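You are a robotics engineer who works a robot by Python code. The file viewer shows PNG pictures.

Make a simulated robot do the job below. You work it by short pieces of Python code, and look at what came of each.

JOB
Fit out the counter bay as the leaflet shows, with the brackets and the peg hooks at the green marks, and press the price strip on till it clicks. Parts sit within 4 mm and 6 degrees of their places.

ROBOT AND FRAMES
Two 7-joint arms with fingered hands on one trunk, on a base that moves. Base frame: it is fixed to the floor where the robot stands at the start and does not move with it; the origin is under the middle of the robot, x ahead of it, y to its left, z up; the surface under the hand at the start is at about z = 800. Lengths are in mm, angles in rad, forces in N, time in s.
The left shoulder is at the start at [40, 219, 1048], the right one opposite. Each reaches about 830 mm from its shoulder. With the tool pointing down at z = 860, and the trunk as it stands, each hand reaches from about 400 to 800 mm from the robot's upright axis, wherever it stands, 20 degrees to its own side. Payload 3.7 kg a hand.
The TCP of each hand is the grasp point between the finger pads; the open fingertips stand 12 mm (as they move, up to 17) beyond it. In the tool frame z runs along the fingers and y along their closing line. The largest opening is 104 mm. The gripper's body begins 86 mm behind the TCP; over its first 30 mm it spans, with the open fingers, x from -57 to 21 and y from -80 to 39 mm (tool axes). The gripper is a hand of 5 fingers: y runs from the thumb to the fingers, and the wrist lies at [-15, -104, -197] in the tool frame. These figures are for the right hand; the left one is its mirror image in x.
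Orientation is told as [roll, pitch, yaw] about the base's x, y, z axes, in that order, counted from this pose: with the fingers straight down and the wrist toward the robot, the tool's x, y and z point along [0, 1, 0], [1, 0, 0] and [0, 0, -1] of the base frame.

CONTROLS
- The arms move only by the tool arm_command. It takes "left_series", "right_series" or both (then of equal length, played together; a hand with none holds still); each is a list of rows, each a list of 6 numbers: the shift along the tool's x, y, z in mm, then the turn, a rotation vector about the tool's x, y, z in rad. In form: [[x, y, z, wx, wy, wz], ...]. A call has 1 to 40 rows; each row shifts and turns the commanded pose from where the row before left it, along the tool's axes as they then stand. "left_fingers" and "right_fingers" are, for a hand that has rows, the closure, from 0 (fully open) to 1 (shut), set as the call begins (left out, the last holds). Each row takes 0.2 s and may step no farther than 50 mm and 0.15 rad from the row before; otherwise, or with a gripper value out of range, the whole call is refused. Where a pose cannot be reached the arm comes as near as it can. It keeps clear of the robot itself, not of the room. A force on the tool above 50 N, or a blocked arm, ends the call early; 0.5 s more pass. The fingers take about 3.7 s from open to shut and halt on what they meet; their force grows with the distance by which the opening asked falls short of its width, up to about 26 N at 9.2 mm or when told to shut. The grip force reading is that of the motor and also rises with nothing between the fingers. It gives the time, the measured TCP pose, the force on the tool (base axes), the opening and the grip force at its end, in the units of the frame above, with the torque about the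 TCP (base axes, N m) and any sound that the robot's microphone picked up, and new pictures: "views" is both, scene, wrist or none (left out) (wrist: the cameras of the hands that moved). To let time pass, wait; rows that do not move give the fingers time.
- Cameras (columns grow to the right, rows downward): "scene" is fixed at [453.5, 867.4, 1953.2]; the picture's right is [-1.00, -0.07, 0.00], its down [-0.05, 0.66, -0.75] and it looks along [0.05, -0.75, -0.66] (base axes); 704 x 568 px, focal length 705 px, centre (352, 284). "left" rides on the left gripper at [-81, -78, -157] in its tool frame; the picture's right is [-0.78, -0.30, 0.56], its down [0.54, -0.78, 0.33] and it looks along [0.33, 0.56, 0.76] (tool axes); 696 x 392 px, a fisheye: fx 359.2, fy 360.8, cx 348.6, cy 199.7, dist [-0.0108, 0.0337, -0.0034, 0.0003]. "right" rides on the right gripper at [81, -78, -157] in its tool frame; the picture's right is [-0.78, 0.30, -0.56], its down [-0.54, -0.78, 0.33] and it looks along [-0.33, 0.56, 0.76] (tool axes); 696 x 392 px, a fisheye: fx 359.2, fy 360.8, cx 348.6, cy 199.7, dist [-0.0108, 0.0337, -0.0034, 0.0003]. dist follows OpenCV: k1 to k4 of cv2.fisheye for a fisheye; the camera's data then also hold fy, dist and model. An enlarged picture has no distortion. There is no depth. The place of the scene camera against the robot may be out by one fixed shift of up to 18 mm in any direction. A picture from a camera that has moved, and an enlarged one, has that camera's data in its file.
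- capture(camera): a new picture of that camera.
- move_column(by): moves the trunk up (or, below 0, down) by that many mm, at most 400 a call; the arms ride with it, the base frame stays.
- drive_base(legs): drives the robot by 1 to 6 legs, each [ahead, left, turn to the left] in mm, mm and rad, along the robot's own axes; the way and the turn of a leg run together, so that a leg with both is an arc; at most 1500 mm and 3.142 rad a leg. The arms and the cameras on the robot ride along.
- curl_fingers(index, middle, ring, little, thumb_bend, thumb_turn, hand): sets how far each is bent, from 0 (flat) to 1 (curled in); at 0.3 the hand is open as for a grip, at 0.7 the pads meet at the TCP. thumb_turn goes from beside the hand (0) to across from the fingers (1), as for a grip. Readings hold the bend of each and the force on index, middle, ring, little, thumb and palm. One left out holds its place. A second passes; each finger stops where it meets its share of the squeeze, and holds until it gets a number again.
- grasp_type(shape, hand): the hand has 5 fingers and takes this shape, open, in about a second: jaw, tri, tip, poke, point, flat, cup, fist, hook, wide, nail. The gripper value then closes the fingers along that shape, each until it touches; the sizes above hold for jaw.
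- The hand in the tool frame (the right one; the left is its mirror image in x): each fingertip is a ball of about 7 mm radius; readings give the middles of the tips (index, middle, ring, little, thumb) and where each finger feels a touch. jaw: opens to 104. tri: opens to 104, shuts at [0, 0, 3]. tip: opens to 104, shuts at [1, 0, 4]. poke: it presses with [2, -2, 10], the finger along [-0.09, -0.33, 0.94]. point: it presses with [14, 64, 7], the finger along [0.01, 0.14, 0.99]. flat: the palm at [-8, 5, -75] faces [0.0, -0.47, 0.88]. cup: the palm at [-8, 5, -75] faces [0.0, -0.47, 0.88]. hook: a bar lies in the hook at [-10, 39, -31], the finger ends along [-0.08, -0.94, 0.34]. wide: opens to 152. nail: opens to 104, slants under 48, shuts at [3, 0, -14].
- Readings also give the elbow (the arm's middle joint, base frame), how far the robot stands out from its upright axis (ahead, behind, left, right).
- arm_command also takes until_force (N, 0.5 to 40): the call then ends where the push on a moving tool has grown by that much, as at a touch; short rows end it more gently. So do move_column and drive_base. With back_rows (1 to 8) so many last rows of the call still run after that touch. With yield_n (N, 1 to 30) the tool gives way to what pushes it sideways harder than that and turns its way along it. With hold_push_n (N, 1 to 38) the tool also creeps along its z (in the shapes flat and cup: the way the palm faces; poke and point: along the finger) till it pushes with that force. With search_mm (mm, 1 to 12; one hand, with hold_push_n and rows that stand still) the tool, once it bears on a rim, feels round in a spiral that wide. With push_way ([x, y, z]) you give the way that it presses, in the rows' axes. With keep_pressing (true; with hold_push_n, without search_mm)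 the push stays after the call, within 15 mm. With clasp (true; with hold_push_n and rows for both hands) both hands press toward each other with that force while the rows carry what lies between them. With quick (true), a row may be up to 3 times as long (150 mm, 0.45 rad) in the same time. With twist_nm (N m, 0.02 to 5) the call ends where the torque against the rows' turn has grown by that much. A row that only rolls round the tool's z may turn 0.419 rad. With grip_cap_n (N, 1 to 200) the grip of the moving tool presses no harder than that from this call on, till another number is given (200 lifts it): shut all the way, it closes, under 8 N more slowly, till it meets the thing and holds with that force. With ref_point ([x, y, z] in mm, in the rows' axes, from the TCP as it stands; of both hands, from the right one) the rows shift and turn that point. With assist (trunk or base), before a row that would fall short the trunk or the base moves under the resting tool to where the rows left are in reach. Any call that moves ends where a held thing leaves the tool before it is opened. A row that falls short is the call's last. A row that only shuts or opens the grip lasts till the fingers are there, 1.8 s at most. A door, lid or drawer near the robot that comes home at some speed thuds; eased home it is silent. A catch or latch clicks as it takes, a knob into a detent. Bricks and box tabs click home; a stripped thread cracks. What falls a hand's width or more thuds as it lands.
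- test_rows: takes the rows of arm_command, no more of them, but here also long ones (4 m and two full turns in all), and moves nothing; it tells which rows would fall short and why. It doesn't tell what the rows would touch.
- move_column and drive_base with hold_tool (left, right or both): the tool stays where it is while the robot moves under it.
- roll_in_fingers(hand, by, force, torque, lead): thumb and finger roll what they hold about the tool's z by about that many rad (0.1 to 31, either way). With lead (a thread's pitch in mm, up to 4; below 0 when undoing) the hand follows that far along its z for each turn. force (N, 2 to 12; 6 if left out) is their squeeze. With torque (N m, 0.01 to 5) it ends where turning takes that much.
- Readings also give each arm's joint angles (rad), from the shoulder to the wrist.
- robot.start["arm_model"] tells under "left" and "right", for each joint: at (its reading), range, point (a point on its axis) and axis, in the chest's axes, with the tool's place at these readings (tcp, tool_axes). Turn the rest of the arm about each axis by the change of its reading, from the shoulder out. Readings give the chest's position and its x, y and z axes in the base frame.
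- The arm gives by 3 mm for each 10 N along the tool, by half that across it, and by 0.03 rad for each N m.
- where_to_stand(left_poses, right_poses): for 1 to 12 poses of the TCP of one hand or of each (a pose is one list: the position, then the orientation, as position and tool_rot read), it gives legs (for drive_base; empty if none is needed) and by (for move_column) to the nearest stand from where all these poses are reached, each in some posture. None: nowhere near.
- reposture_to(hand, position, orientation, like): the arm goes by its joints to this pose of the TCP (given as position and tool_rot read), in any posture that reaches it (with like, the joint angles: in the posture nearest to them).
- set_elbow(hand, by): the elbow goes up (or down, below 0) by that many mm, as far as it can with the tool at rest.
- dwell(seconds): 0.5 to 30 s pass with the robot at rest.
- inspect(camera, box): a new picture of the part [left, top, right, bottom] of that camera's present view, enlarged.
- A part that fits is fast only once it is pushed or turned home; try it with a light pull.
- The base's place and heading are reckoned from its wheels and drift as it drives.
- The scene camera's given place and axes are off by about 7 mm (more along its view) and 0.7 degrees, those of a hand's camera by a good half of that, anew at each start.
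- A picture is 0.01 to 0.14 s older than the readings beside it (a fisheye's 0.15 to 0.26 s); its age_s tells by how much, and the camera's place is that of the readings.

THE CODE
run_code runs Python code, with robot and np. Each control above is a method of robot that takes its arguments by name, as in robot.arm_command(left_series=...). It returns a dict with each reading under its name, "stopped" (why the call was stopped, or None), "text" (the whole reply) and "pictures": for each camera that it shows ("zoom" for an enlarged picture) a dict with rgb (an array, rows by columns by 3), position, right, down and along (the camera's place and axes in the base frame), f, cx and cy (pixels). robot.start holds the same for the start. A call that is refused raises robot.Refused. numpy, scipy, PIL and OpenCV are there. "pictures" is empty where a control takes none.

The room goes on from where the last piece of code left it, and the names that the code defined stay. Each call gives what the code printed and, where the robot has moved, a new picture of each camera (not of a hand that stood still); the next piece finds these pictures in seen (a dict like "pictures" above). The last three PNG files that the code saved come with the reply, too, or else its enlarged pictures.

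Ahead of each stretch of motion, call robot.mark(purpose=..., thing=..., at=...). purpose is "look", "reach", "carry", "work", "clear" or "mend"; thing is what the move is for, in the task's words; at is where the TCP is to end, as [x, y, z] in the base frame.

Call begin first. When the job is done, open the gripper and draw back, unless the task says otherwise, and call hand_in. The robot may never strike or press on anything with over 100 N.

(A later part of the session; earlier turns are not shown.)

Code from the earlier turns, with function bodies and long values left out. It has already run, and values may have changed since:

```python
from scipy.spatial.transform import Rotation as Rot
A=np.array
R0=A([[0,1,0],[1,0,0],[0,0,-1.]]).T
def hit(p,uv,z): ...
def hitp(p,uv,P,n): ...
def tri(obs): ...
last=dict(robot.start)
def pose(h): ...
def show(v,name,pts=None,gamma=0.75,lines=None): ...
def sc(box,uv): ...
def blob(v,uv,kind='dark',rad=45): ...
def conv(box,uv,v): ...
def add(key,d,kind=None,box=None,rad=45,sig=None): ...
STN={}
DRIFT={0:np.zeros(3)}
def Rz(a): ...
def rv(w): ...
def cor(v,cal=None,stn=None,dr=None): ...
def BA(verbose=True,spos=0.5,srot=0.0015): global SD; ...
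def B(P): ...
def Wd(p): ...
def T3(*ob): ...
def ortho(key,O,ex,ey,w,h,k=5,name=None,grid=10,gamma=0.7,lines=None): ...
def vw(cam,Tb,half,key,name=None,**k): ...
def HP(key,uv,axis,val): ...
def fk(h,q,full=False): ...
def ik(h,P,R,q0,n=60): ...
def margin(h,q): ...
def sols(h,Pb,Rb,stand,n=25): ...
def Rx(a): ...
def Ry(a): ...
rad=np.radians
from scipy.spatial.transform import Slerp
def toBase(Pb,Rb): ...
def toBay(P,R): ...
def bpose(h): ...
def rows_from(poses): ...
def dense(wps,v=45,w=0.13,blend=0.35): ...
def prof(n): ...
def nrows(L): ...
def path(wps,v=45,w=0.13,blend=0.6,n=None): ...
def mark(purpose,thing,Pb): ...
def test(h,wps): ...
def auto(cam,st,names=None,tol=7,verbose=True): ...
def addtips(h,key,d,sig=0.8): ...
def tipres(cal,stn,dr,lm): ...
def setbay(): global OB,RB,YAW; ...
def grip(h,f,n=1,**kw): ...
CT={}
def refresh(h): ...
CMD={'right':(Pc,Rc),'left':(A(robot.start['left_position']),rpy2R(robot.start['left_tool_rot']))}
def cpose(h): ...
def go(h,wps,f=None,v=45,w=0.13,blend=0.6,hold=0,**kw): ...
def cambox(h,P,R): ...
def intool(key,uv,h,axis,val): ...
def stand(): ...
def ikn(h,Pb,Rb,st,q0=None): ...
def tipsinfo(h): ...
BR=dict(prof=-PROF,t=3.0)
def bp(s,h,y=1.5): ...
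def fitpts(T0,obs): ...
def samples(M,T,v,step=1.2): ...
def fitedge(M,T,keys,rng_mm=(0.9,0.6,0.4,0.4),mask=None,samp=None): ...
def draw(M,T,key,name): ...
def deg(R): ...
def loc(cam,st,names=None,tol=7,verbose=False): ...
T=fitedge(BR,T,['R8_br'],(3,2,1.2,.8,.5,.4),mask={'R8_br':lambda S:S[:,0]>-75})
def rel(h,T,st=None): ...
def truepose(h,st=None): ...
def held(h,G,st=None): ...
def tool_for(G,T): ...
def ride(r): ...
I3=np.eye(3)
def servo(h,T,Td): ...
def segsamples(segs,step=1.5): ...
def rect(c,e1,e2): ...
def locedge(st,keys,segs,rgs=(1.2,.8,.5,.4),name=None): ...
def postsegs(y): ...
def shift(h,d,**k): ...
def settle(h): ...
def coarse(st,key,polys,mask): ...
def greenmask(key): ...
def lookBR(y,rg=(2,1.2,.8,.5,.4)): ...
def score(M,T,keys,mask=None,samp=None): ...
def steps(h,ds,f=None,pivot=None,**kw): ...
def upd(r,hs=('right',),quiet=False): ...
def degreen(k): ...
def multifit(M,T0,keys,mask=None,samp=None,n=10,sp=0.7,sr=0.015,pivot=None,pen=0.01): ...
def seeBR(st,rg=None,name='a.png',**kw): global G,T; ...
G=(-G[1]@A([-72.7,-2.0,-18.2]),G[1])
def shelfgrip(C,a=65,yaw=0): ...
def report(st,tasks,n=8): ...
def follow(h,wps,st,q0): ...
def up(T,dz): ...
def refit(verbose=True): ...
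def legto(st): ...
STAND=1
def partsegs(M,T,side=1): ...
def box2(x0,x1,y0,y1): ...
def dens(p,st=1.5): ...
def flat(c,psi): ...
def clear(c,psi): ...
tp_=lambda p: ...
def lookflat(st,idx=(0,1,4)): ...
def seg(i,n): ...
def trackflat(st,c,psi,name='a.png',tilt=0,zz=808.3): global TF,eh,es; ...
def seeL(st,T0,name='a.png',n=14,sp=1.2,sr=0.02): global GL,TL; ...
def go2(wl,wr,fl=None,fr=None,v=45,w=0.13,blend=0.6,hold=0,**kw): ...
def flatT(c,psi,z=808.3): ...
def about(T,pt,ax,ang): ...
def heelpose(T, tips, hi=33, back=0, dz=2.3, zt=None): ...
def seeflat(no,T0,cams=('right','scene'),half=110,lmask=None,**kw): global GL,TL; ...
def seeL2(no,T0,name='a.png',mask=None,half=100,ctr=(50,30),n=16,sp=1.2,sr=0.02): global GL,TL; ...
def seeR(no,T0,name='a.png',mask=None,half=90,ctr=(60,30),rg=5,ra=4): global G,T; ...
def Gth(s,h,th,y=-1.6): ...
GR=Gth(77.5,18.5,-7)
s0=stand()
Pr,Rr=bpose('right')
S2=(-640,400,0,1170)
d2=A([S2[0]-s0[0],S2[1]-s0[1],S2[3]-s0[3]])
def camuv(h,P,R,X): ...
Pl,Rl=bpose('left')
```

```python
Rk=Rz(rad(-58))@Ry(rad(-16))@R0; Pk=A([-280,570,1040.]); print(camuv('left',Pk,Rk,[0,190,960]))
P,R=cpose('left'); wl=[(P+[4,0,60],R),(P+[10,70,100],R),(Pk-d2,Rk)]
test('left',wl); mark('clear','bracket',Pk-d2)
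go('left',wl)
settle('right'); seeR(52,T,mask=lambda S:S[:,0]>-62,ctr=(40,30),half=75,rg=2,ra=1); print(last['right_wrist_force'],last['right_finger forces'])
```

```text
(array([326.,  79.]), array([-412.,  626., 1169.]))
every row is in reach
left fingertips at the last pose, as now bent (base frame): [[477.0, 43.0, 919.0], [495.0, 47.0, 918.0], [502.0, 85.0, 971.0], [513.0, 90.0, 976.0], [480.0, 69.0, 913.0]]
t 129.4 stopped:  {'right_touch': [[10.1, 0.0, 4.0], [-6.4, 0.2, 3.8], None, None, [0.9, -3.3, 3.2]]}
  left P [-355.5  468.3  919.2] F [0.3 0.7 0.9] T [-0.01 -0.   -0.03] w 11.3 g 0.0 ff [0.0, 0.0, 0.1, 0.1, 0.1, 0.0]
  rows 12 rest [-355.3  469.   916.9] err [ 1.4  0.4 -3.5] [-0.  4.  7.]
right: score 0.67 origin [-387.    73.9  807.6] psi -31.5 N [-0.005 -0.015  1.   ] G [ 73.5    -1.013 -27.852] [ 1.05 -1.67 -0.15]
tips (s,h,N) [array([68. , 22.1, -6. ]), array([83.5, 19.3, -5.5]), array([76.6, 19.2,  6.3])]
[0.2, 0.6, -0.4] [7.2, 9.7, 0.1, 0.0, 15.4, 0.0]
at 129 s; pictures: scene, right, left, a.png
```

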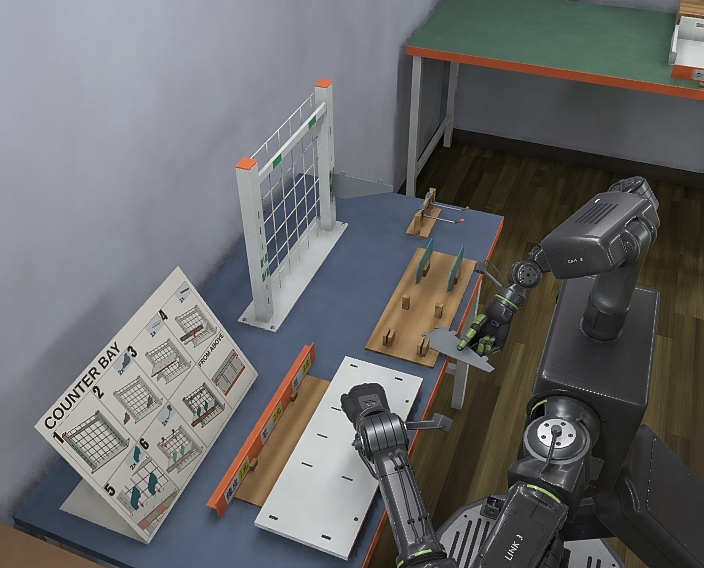

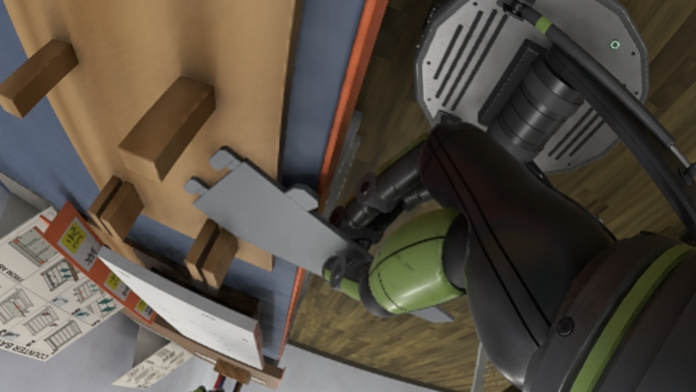

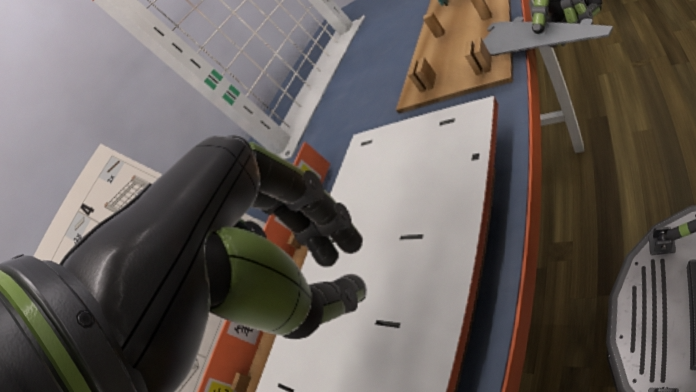

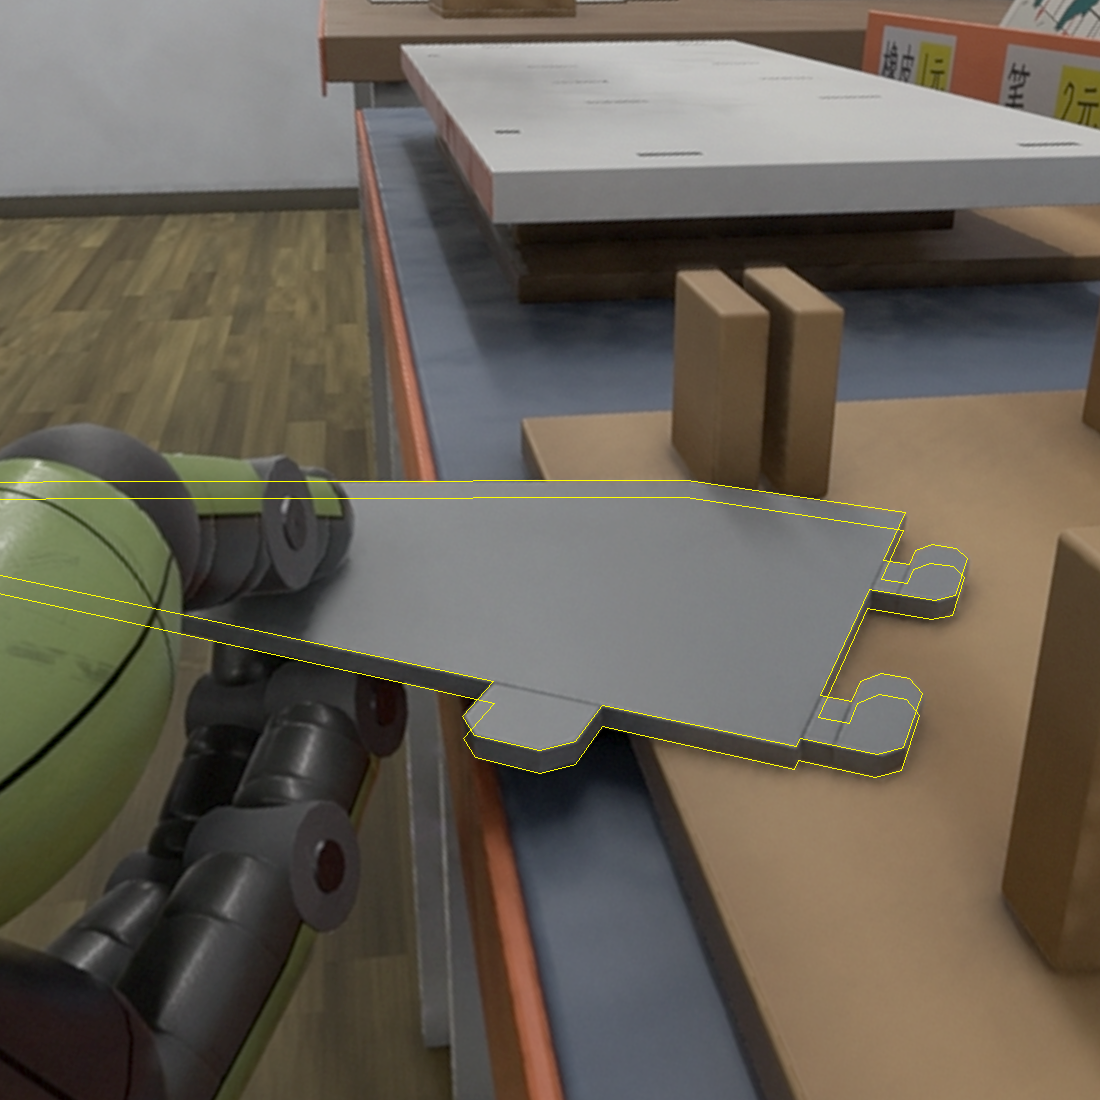

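```python
g0=tool_for(G,([-70,190,990.8],I3)); mark('carry','bracket',g0[0])
r=upd(robot.move_column(by=120),('right','left')); ride(r)
print(last.get('right_touch'),stand())
if last['right_finger_force']>10 and last.get('right_touch'):
    leg=legto((S2[0],S2[1],stand()[2])); print(leg)
    r=upd(robot.drive_base(legs=[leg]),('right','left')); STAND+=1; DRIFT[STAND]=DRIFT[STAND-1].copy(); settle('right'); ride(r); print(stand())
```

```text
t 131.3 stopped:  {'right_touch': [[9.8, 1.2, 4.1], [-5.7, 0.3, 4.0], None, None, [0.9, -2.9, 2.7]]}
  right P [-442.4  126.3  927.5] F [-0.  -0.3 -1.5] T [-0.04  0.03  0.  ] w 0.0 g 17.3 ff [8.3, 8.9, 0.0, 0.0, 15.5, 0.0]
  left P [-354.7  466.3 1037.5] F [-0.2 -0.2 -0.1] T [ 0.01  0.03 -0.02] w 11.3 g 0.1 ff [0.0, 0.1, 0.0, 0.1, 0.0, 0.0]
[[9.8, 1.2, 4.1], [-5.7, 0.3, 4.0], None, None, [0.9, -2.9, 2.7]] (np.float64(-715.9443995628128), np.float64(300.07310436793375), np.float64(-0.00328018133332666), np.float64(1171.4940381471238))
[75.61621324793755, 100.17546900144993, 0.0]
t 133.1 stopped:  {'right_touch': [[9.9, 0.8, 4.0], [-5.8, -1.2, 3.9], None, None, [1.3, -3.0, 2.8]]}
  right P [-362.1  229.3  927.4] F [-0.1 -1.2 -1.8] T [0.   0.05 0.02] w 0.0 g 17.3 ff [8.2, 9.3, 0.1, 0.0, 15.8, 0.0]
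  left P [-276.4  569.6 1039.2] F [ 0.3  0.1 -0.1] T [-0.02  0.03  0.01] w 11.3 g 0.1 ff [0.1, 0.0, 0.1, 0.0, 0.0, 0.0]
(np.float64(-637.5631727096046), np.float64(402.8037875983392), np.float64(-0.0022364235445944862), np.float64(1170.8940381471236))
at 133 s; pictures: scene, right, left
```

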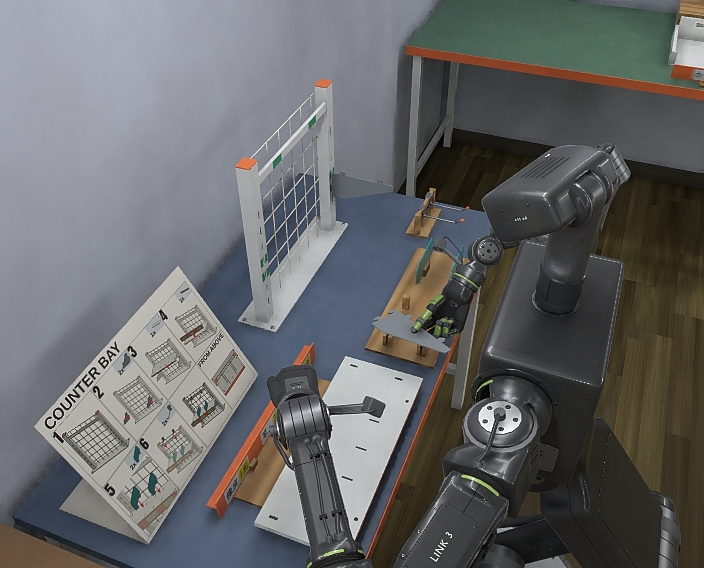

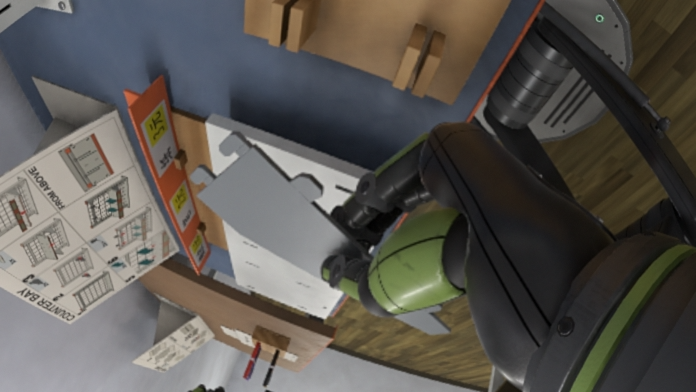

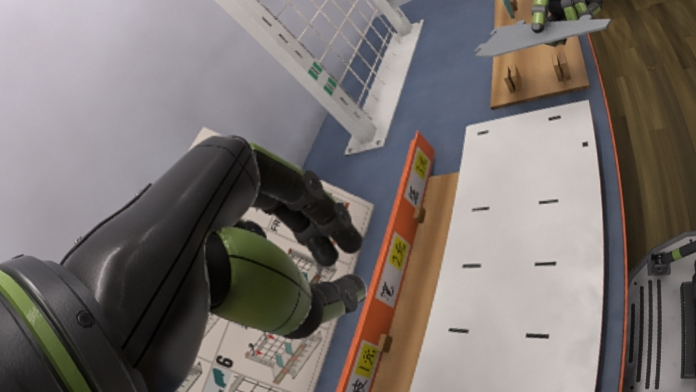

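```python
settle('left'); settle('right')
got=auto('left','L53',tol=9); refit()
T=held('right',G)
vw('right',T[0]+T[1]@bp(60,30),100,'R53_br',None,N=1100); draw(BR,T,'R53_br','a.png')
vw('left',T[0]+T[1]@bp(70,30),110,'L53_br',None,N=1100); draw(BR,T,'L53_br','b.png'); tipsinfo('right')
```

```text
d1B [2.92 3.56 0.  ] 84; d1F [3.31 3.36 0.  ] 85; d2B [3.08 3.6  0.  ] 85; d2F [3.35 3.49 0.  ] 86; d3B [3.21 3.69 0.  ] 84; d3F [3.42 3.41 0.  ] 85; gL1a [0.   7.99 1.23] 228; gL1b [0.   8.18 1.32] 229; gL2a [0.   7.78 1.57] 228; gL2b [0.   7.99 1.61] 229; hRB [3.47 3.48 0.  ] 94; hRF [3.56 3.18 0.  ] 93; pR [3.52 3.23 0.  ] 46; 
[ 676.402 -496.744    0.784] -0.30764822368055245
scene [-2.79  -7.479  0.287] [-1.97  -7.142  1.901] [2.149 1.049 1.734]
left [-3.334 -3.096  0.929] [-1.304 -1.66   4.398] [0.561 0.582 0.666]
right [-2.683 -5.612 -1.521] [-3.938  9.073  2.153] [0.382 0.382 0.474]
{'L29': ([-1.5, 0.2, 0.9], [-4.2, 2.8, 0.9]), 'L30': ([0.3, 0.8, 0.7], [0.1, 1.1, -1.9]), 'L31': ([-0.7, -0.4, -0.6], [0.6, 6.7, -0.4]), 'L53': ([-0.0, -0.0, 0.3], [0.6, -1.7, -0.0])} {0: array([0., 0., 0.]), 1: array([-1.072,  0.419,  0.003]), 2: array([-6.418, -1.899,  0.002])}
  tips [[10.0, 4.9, 3.5], [-5.8, 4.0, 4.2], [-25.2, -4.3, -65.7], [-36.9, -6.3, -71.3], [1.1, -8.3, 3.2]] bend [0.7, 0.71, 1.0, 1.0, 0.69, 1.0]
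at 133 s; pictures: a.png, b.png
```

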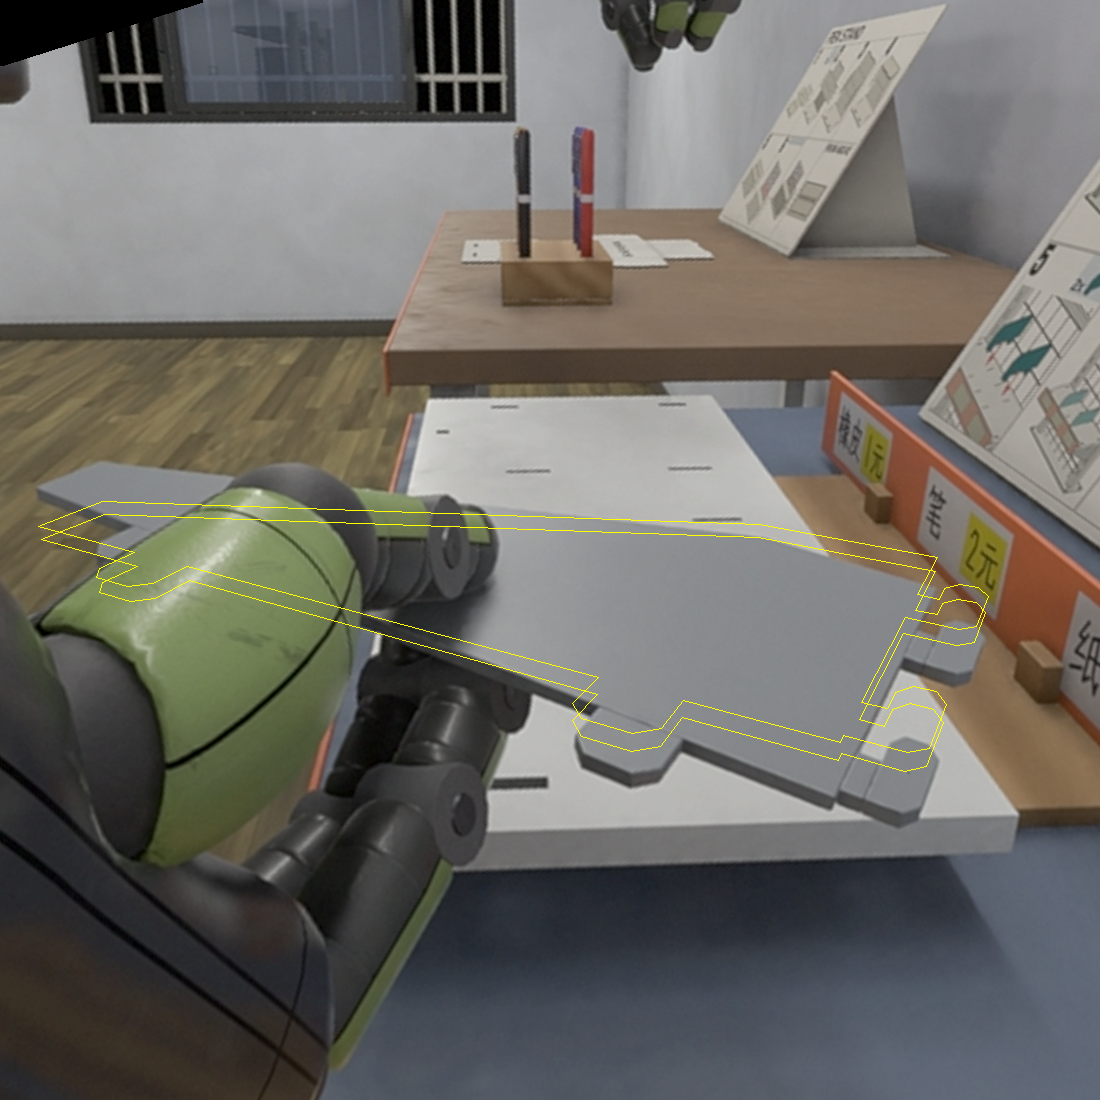

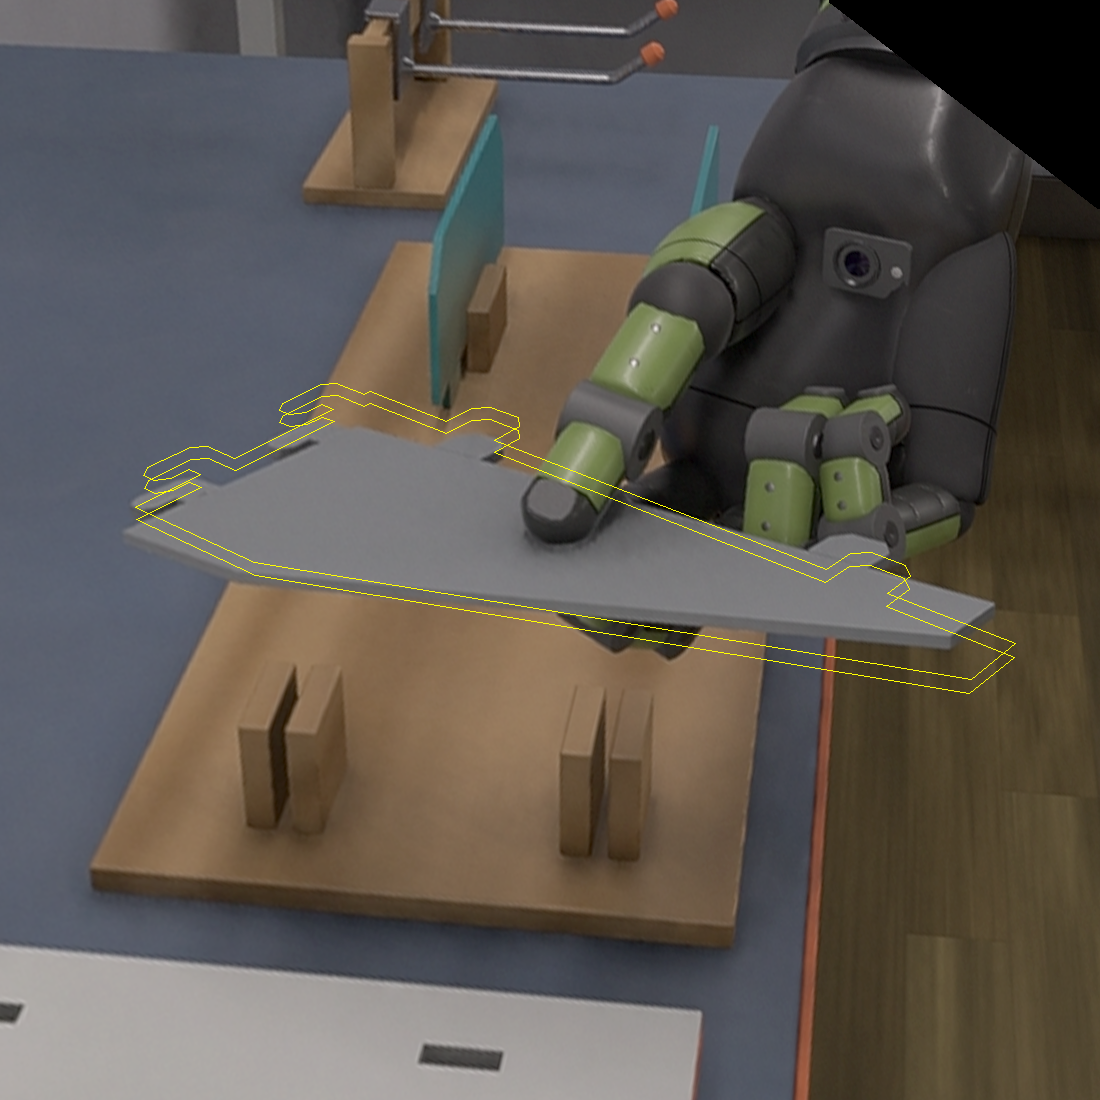

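```python
CMD['right']=pose('right'); CMD['left']=pose('left')
P,R=cpose('right'); G=(G[0],GR[1]); g0=tool_for(GR,([-70,190,990.8],I3))
Rm=Slerp([0,1],Rot.from_matrix([R,g0[1]]))(0.15).as_matrix()
wr=[(P+[85,-15,15],Rm),g0]; test('right',wr)
go('right',wr,v=35,w=0.11)
settle('right'); print(last.get('right_touch'))
T=held('right',GR); vw('right',T[0]+T[1]@bp(20,30),90,'R54_br',None,N=1100); draw(BR,T,'R54_br','a.png')
settle('left'); vw('left',T[0]+T[1]@bp(40,30),130,'L54_br',None,N=1100); draw(BR,T,'L54_br','b.png')
```

```text
every row is in reach
right fingertips at the last pose, as now bent (base frame): [[606.0, -281.0, 968.0], [591.0, -275.0, 970.0], [584.0, -264.0, 1041.0], [573.0, -259.0, 1048.0], [602.0, -266.0, 970.0]]
t 137.7 stopped:  {'right_touch': [[9.8, -0.3, 3.7], [-5.7, -0.5, 4.6], None, None, [0.8, -3.7, 2.6]]}
  right P [-148.6  186.7  971.7] F [-0.2  0.6 -2. ] T [0.03 0.02 0.  ] w 0.0 g 17.0 ff [7.4, 9.2, 0.0, 0.0, 16.3, 0.0]
  rows 17 rest [-149.3  186.6  969.4] err [-1.8 -1.8 -2.9] [-1. -3. -0.]
[[9.8, -0.3, 3.7], [-5.7, -0.5, 4.6], None, None, [0.8, -3.7, 2.6]]
at 138 s; pictures: scene, right, a.png, b.png
```

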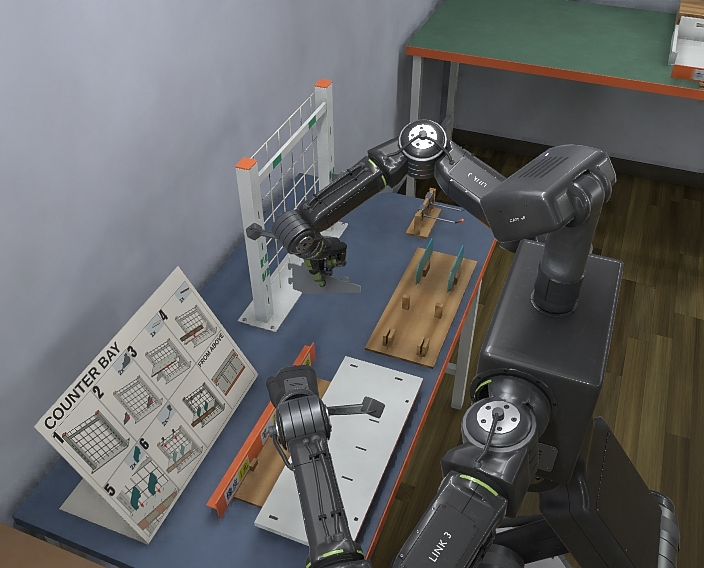

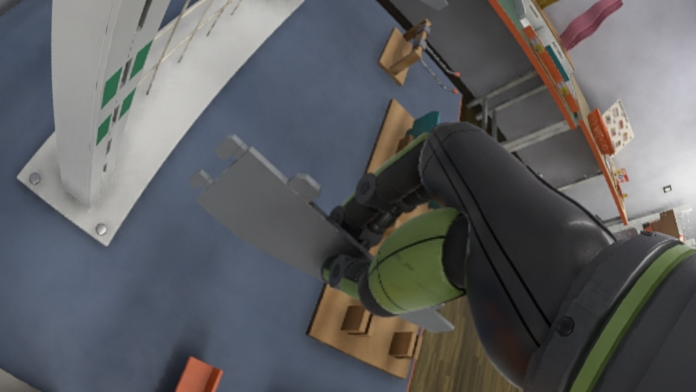

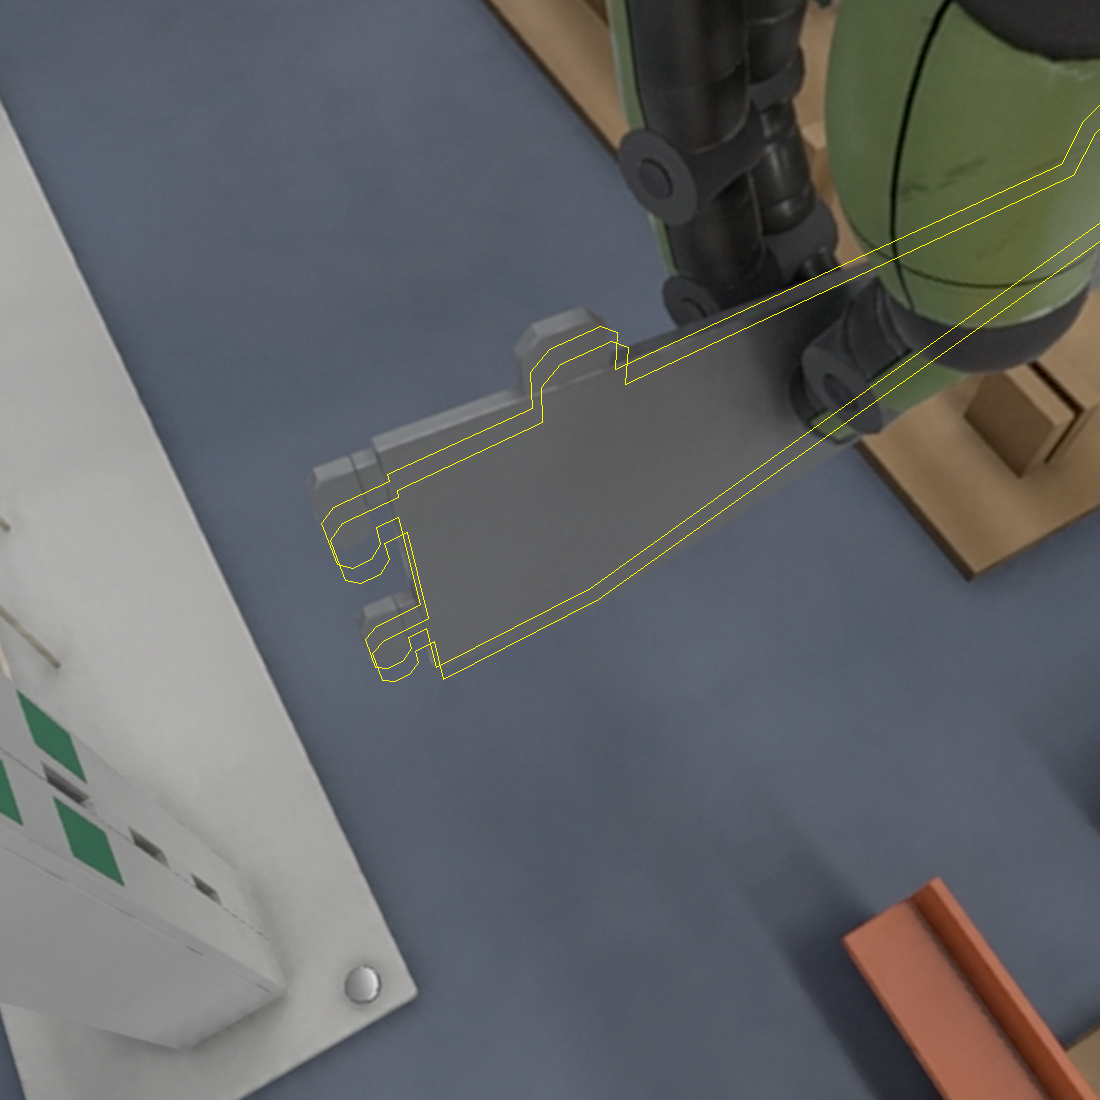

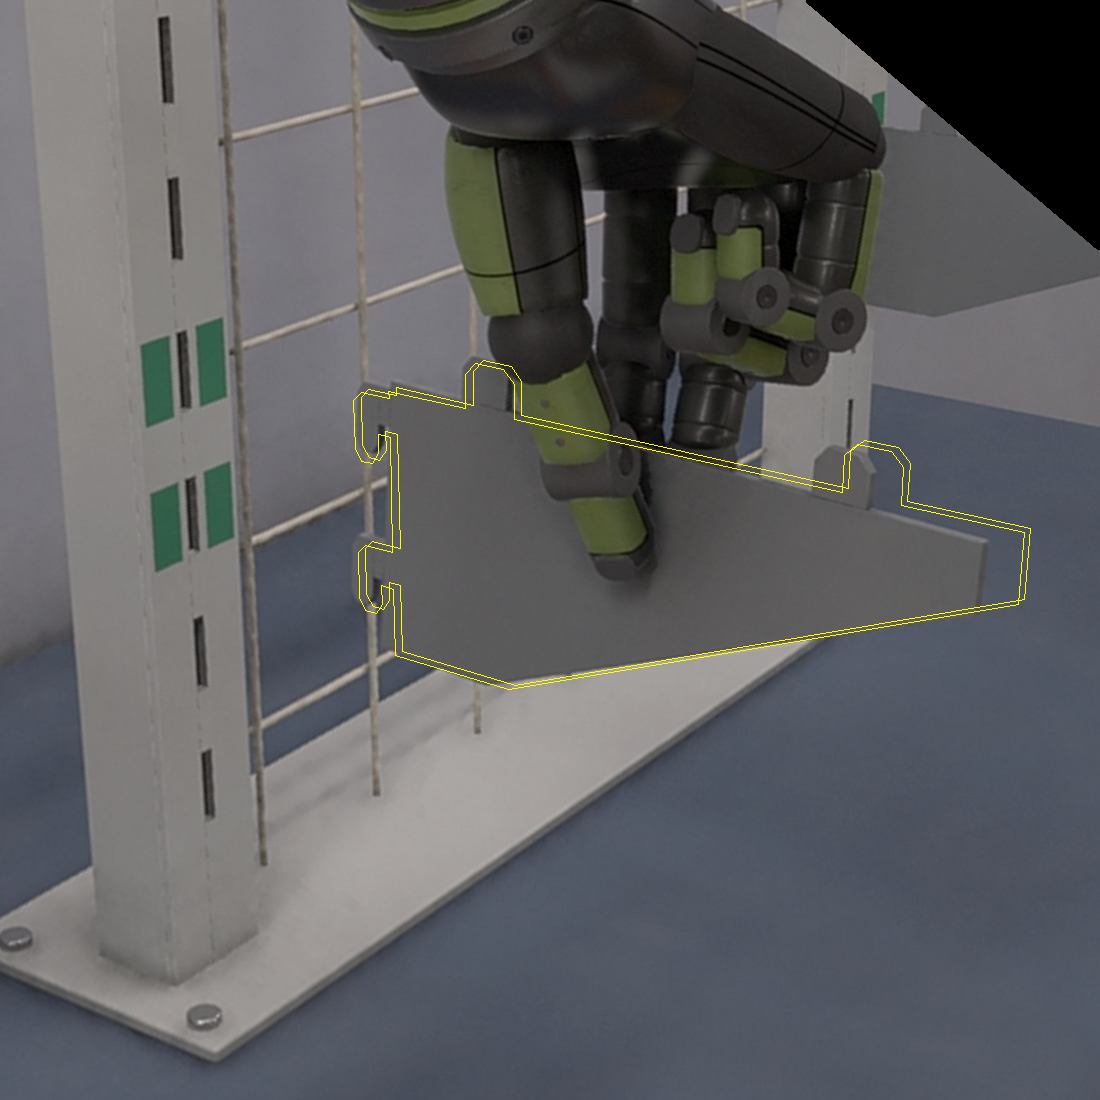

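```python
def locpost(cam,st,y,name=None):
    k=st+'_post'; vw(cam,[0,y,960],45,k,None,N=800); sg=postsegs(y); coarse(st,k,[A([s[0] for s in sg[i:i+4]]) for i in range(0,16,4)],greenmask(k)); locedge(st,[k],sg,name=name)
locpost('right','R54',190,'c.png'); locpost('left','L54',190)
obs=[('L54_br',bp(165,0),(983,541)),('L54_br',bp(165,16),(978,607)),('L54_br',bp(0,0),(393,382)),('L54_br',bp(0,70),(380,646)),('L54_br',bp(35,70),(487,684)),('R54_br',bp(0,0),(384,453)),('R54_br',bp(0,0,-1.5),(373,438)),('R54_br',bp(0,70),(432,664))]
T=fitpts(T,obs); T=multifit(BR,T,['R54_br','L54_br'],{'R54_br':lambda S:S[:,0]>-55},n=8,pivot=bpose('right')[0],pen=0.002)
print(T[0],deg(T[1])); G=rel('right',T,'R54'); print(G[0],deg(GR[1].T@G[1]))
draw(BR,T,'R54_br','a.png'); draw(BR,T,'L54_br','b.png')
```

```text
locedge R54 [168] [6.84 4.67 0.78] [0.8 0.4 2.8] med 0.055
locedge L54 [168] [0.64 1.65 0.37] [0.6 0.5 4. ] med 0.031
pt res [1.7 7.  5.  4.8 2.6 3.9 0.2 4. ]
score 1.043
[-65.347 185.704 988.422] [ 4.02 -0.52 -5.14]
[ 74.243   5.658 -27.326] [ 4.01 -0.36 -5.29]
at 138 s; pictures: c.png, a.png, b.png
```

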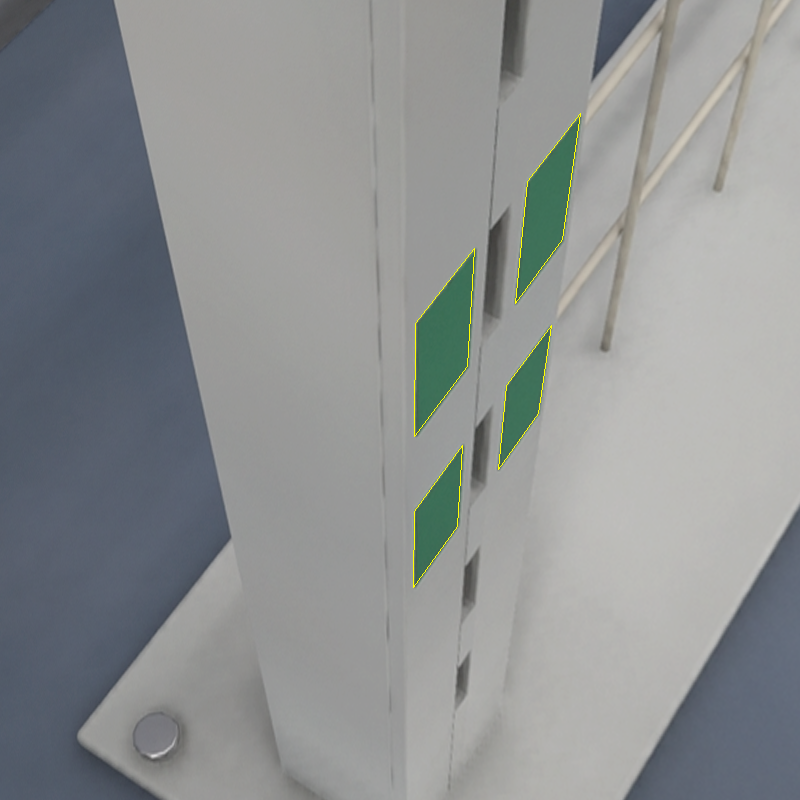

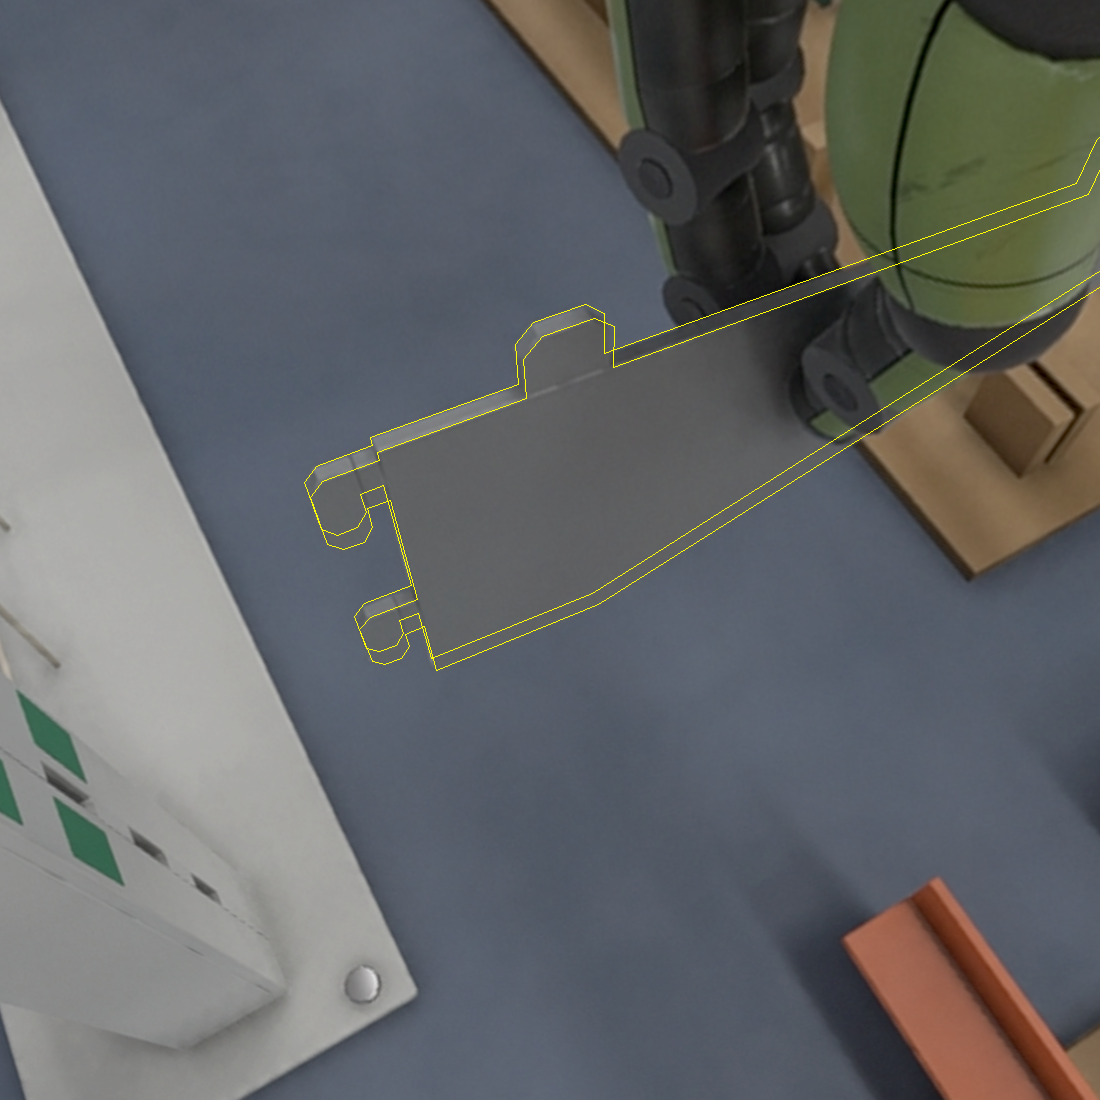

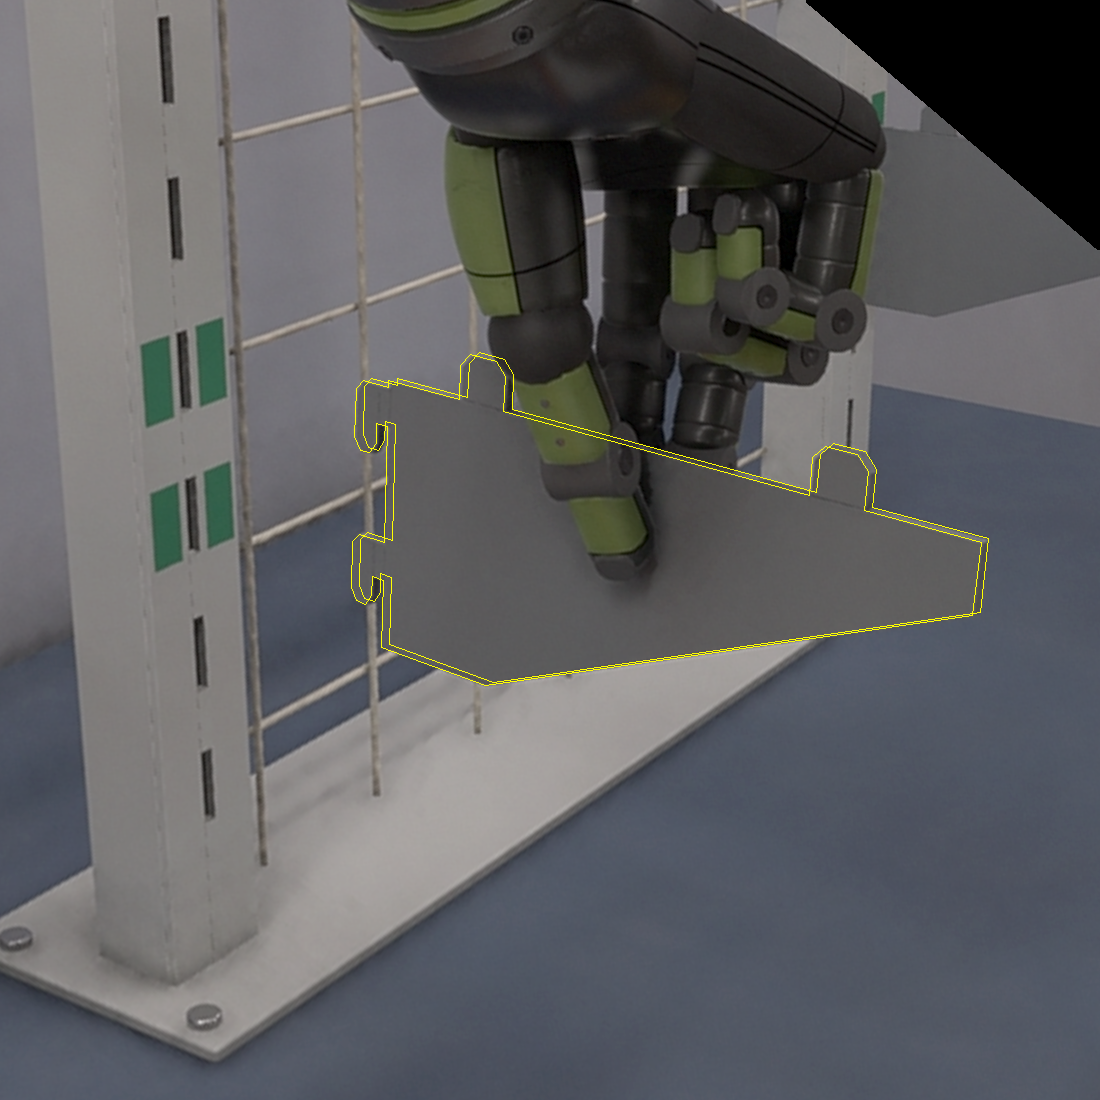

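```python
gc=servo('right',T,([-15,190,990.8],I3)); ge2=servo('right',T,([1,190,979],I3)); print(gc[0],cambox('right',*ge2).min(0),cambox('right',*ge2).max(0)); test('right',[gc,ge2])
go('right',[gc],v=18,w=0.06)
def look2(no,y=190,useR=True,rpost=False):
    global T,G
    settle('right'); settle('left'); L,Rr='L%d'%no,'R%d'%no
    STN[L]=STN[LST[0]].copy(); STN[Rr]=STN[LST[1]].copy(); LST[:]=[L,Rr]
    T=held('right',G,Rr)
    vw('left',[-60,y,960],100,L+'_br',None,N=1200,tiles=2); vw('right',[-10,y,965],55,Rr+'_br',None,N=1000)
    draw(BR,T,L+'_br','a.png'); draw(BR,T,Rr+'_br','b.png')
LST=['L54','R54']; look2(55)
```

```text
[-97.156 184.22  975.526] [  -9.648  271.112 1089.433] [  38.336  318.694 1137.11 ]
every row is in reach
right fingertips at the last pose, as now bent (base frame): [[671.0, -303.0, 962.0], [656.0, -298.0, 964.0], [649.0, -284.0, 1035.0], [639.0, -279.0, 1042.0], [665.0, -289.0, 964.0]]
t 139.0 stopped:  {'right_touch': [[9.9, -0.8, 4.2], [-5.8, -0.7, 3.6], None, None, [1.2, -2.6, 2.8]]}
  right P [-99.5 182.4 975.2] F [-0.9  0.5 -1.8] T [ 0.    0.03 -0.01] w 0.0 g 17.2 ff [7.2, 9.1, 0.0, 0.1, 16.4, 0.0]
  rows 5 rest [-99.1 183.1 975.2] err [-2.  -1.1 -0.3] [ 1. -3. -2.]
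at 139 s; pictures: scene, right, a.png, b.png
```

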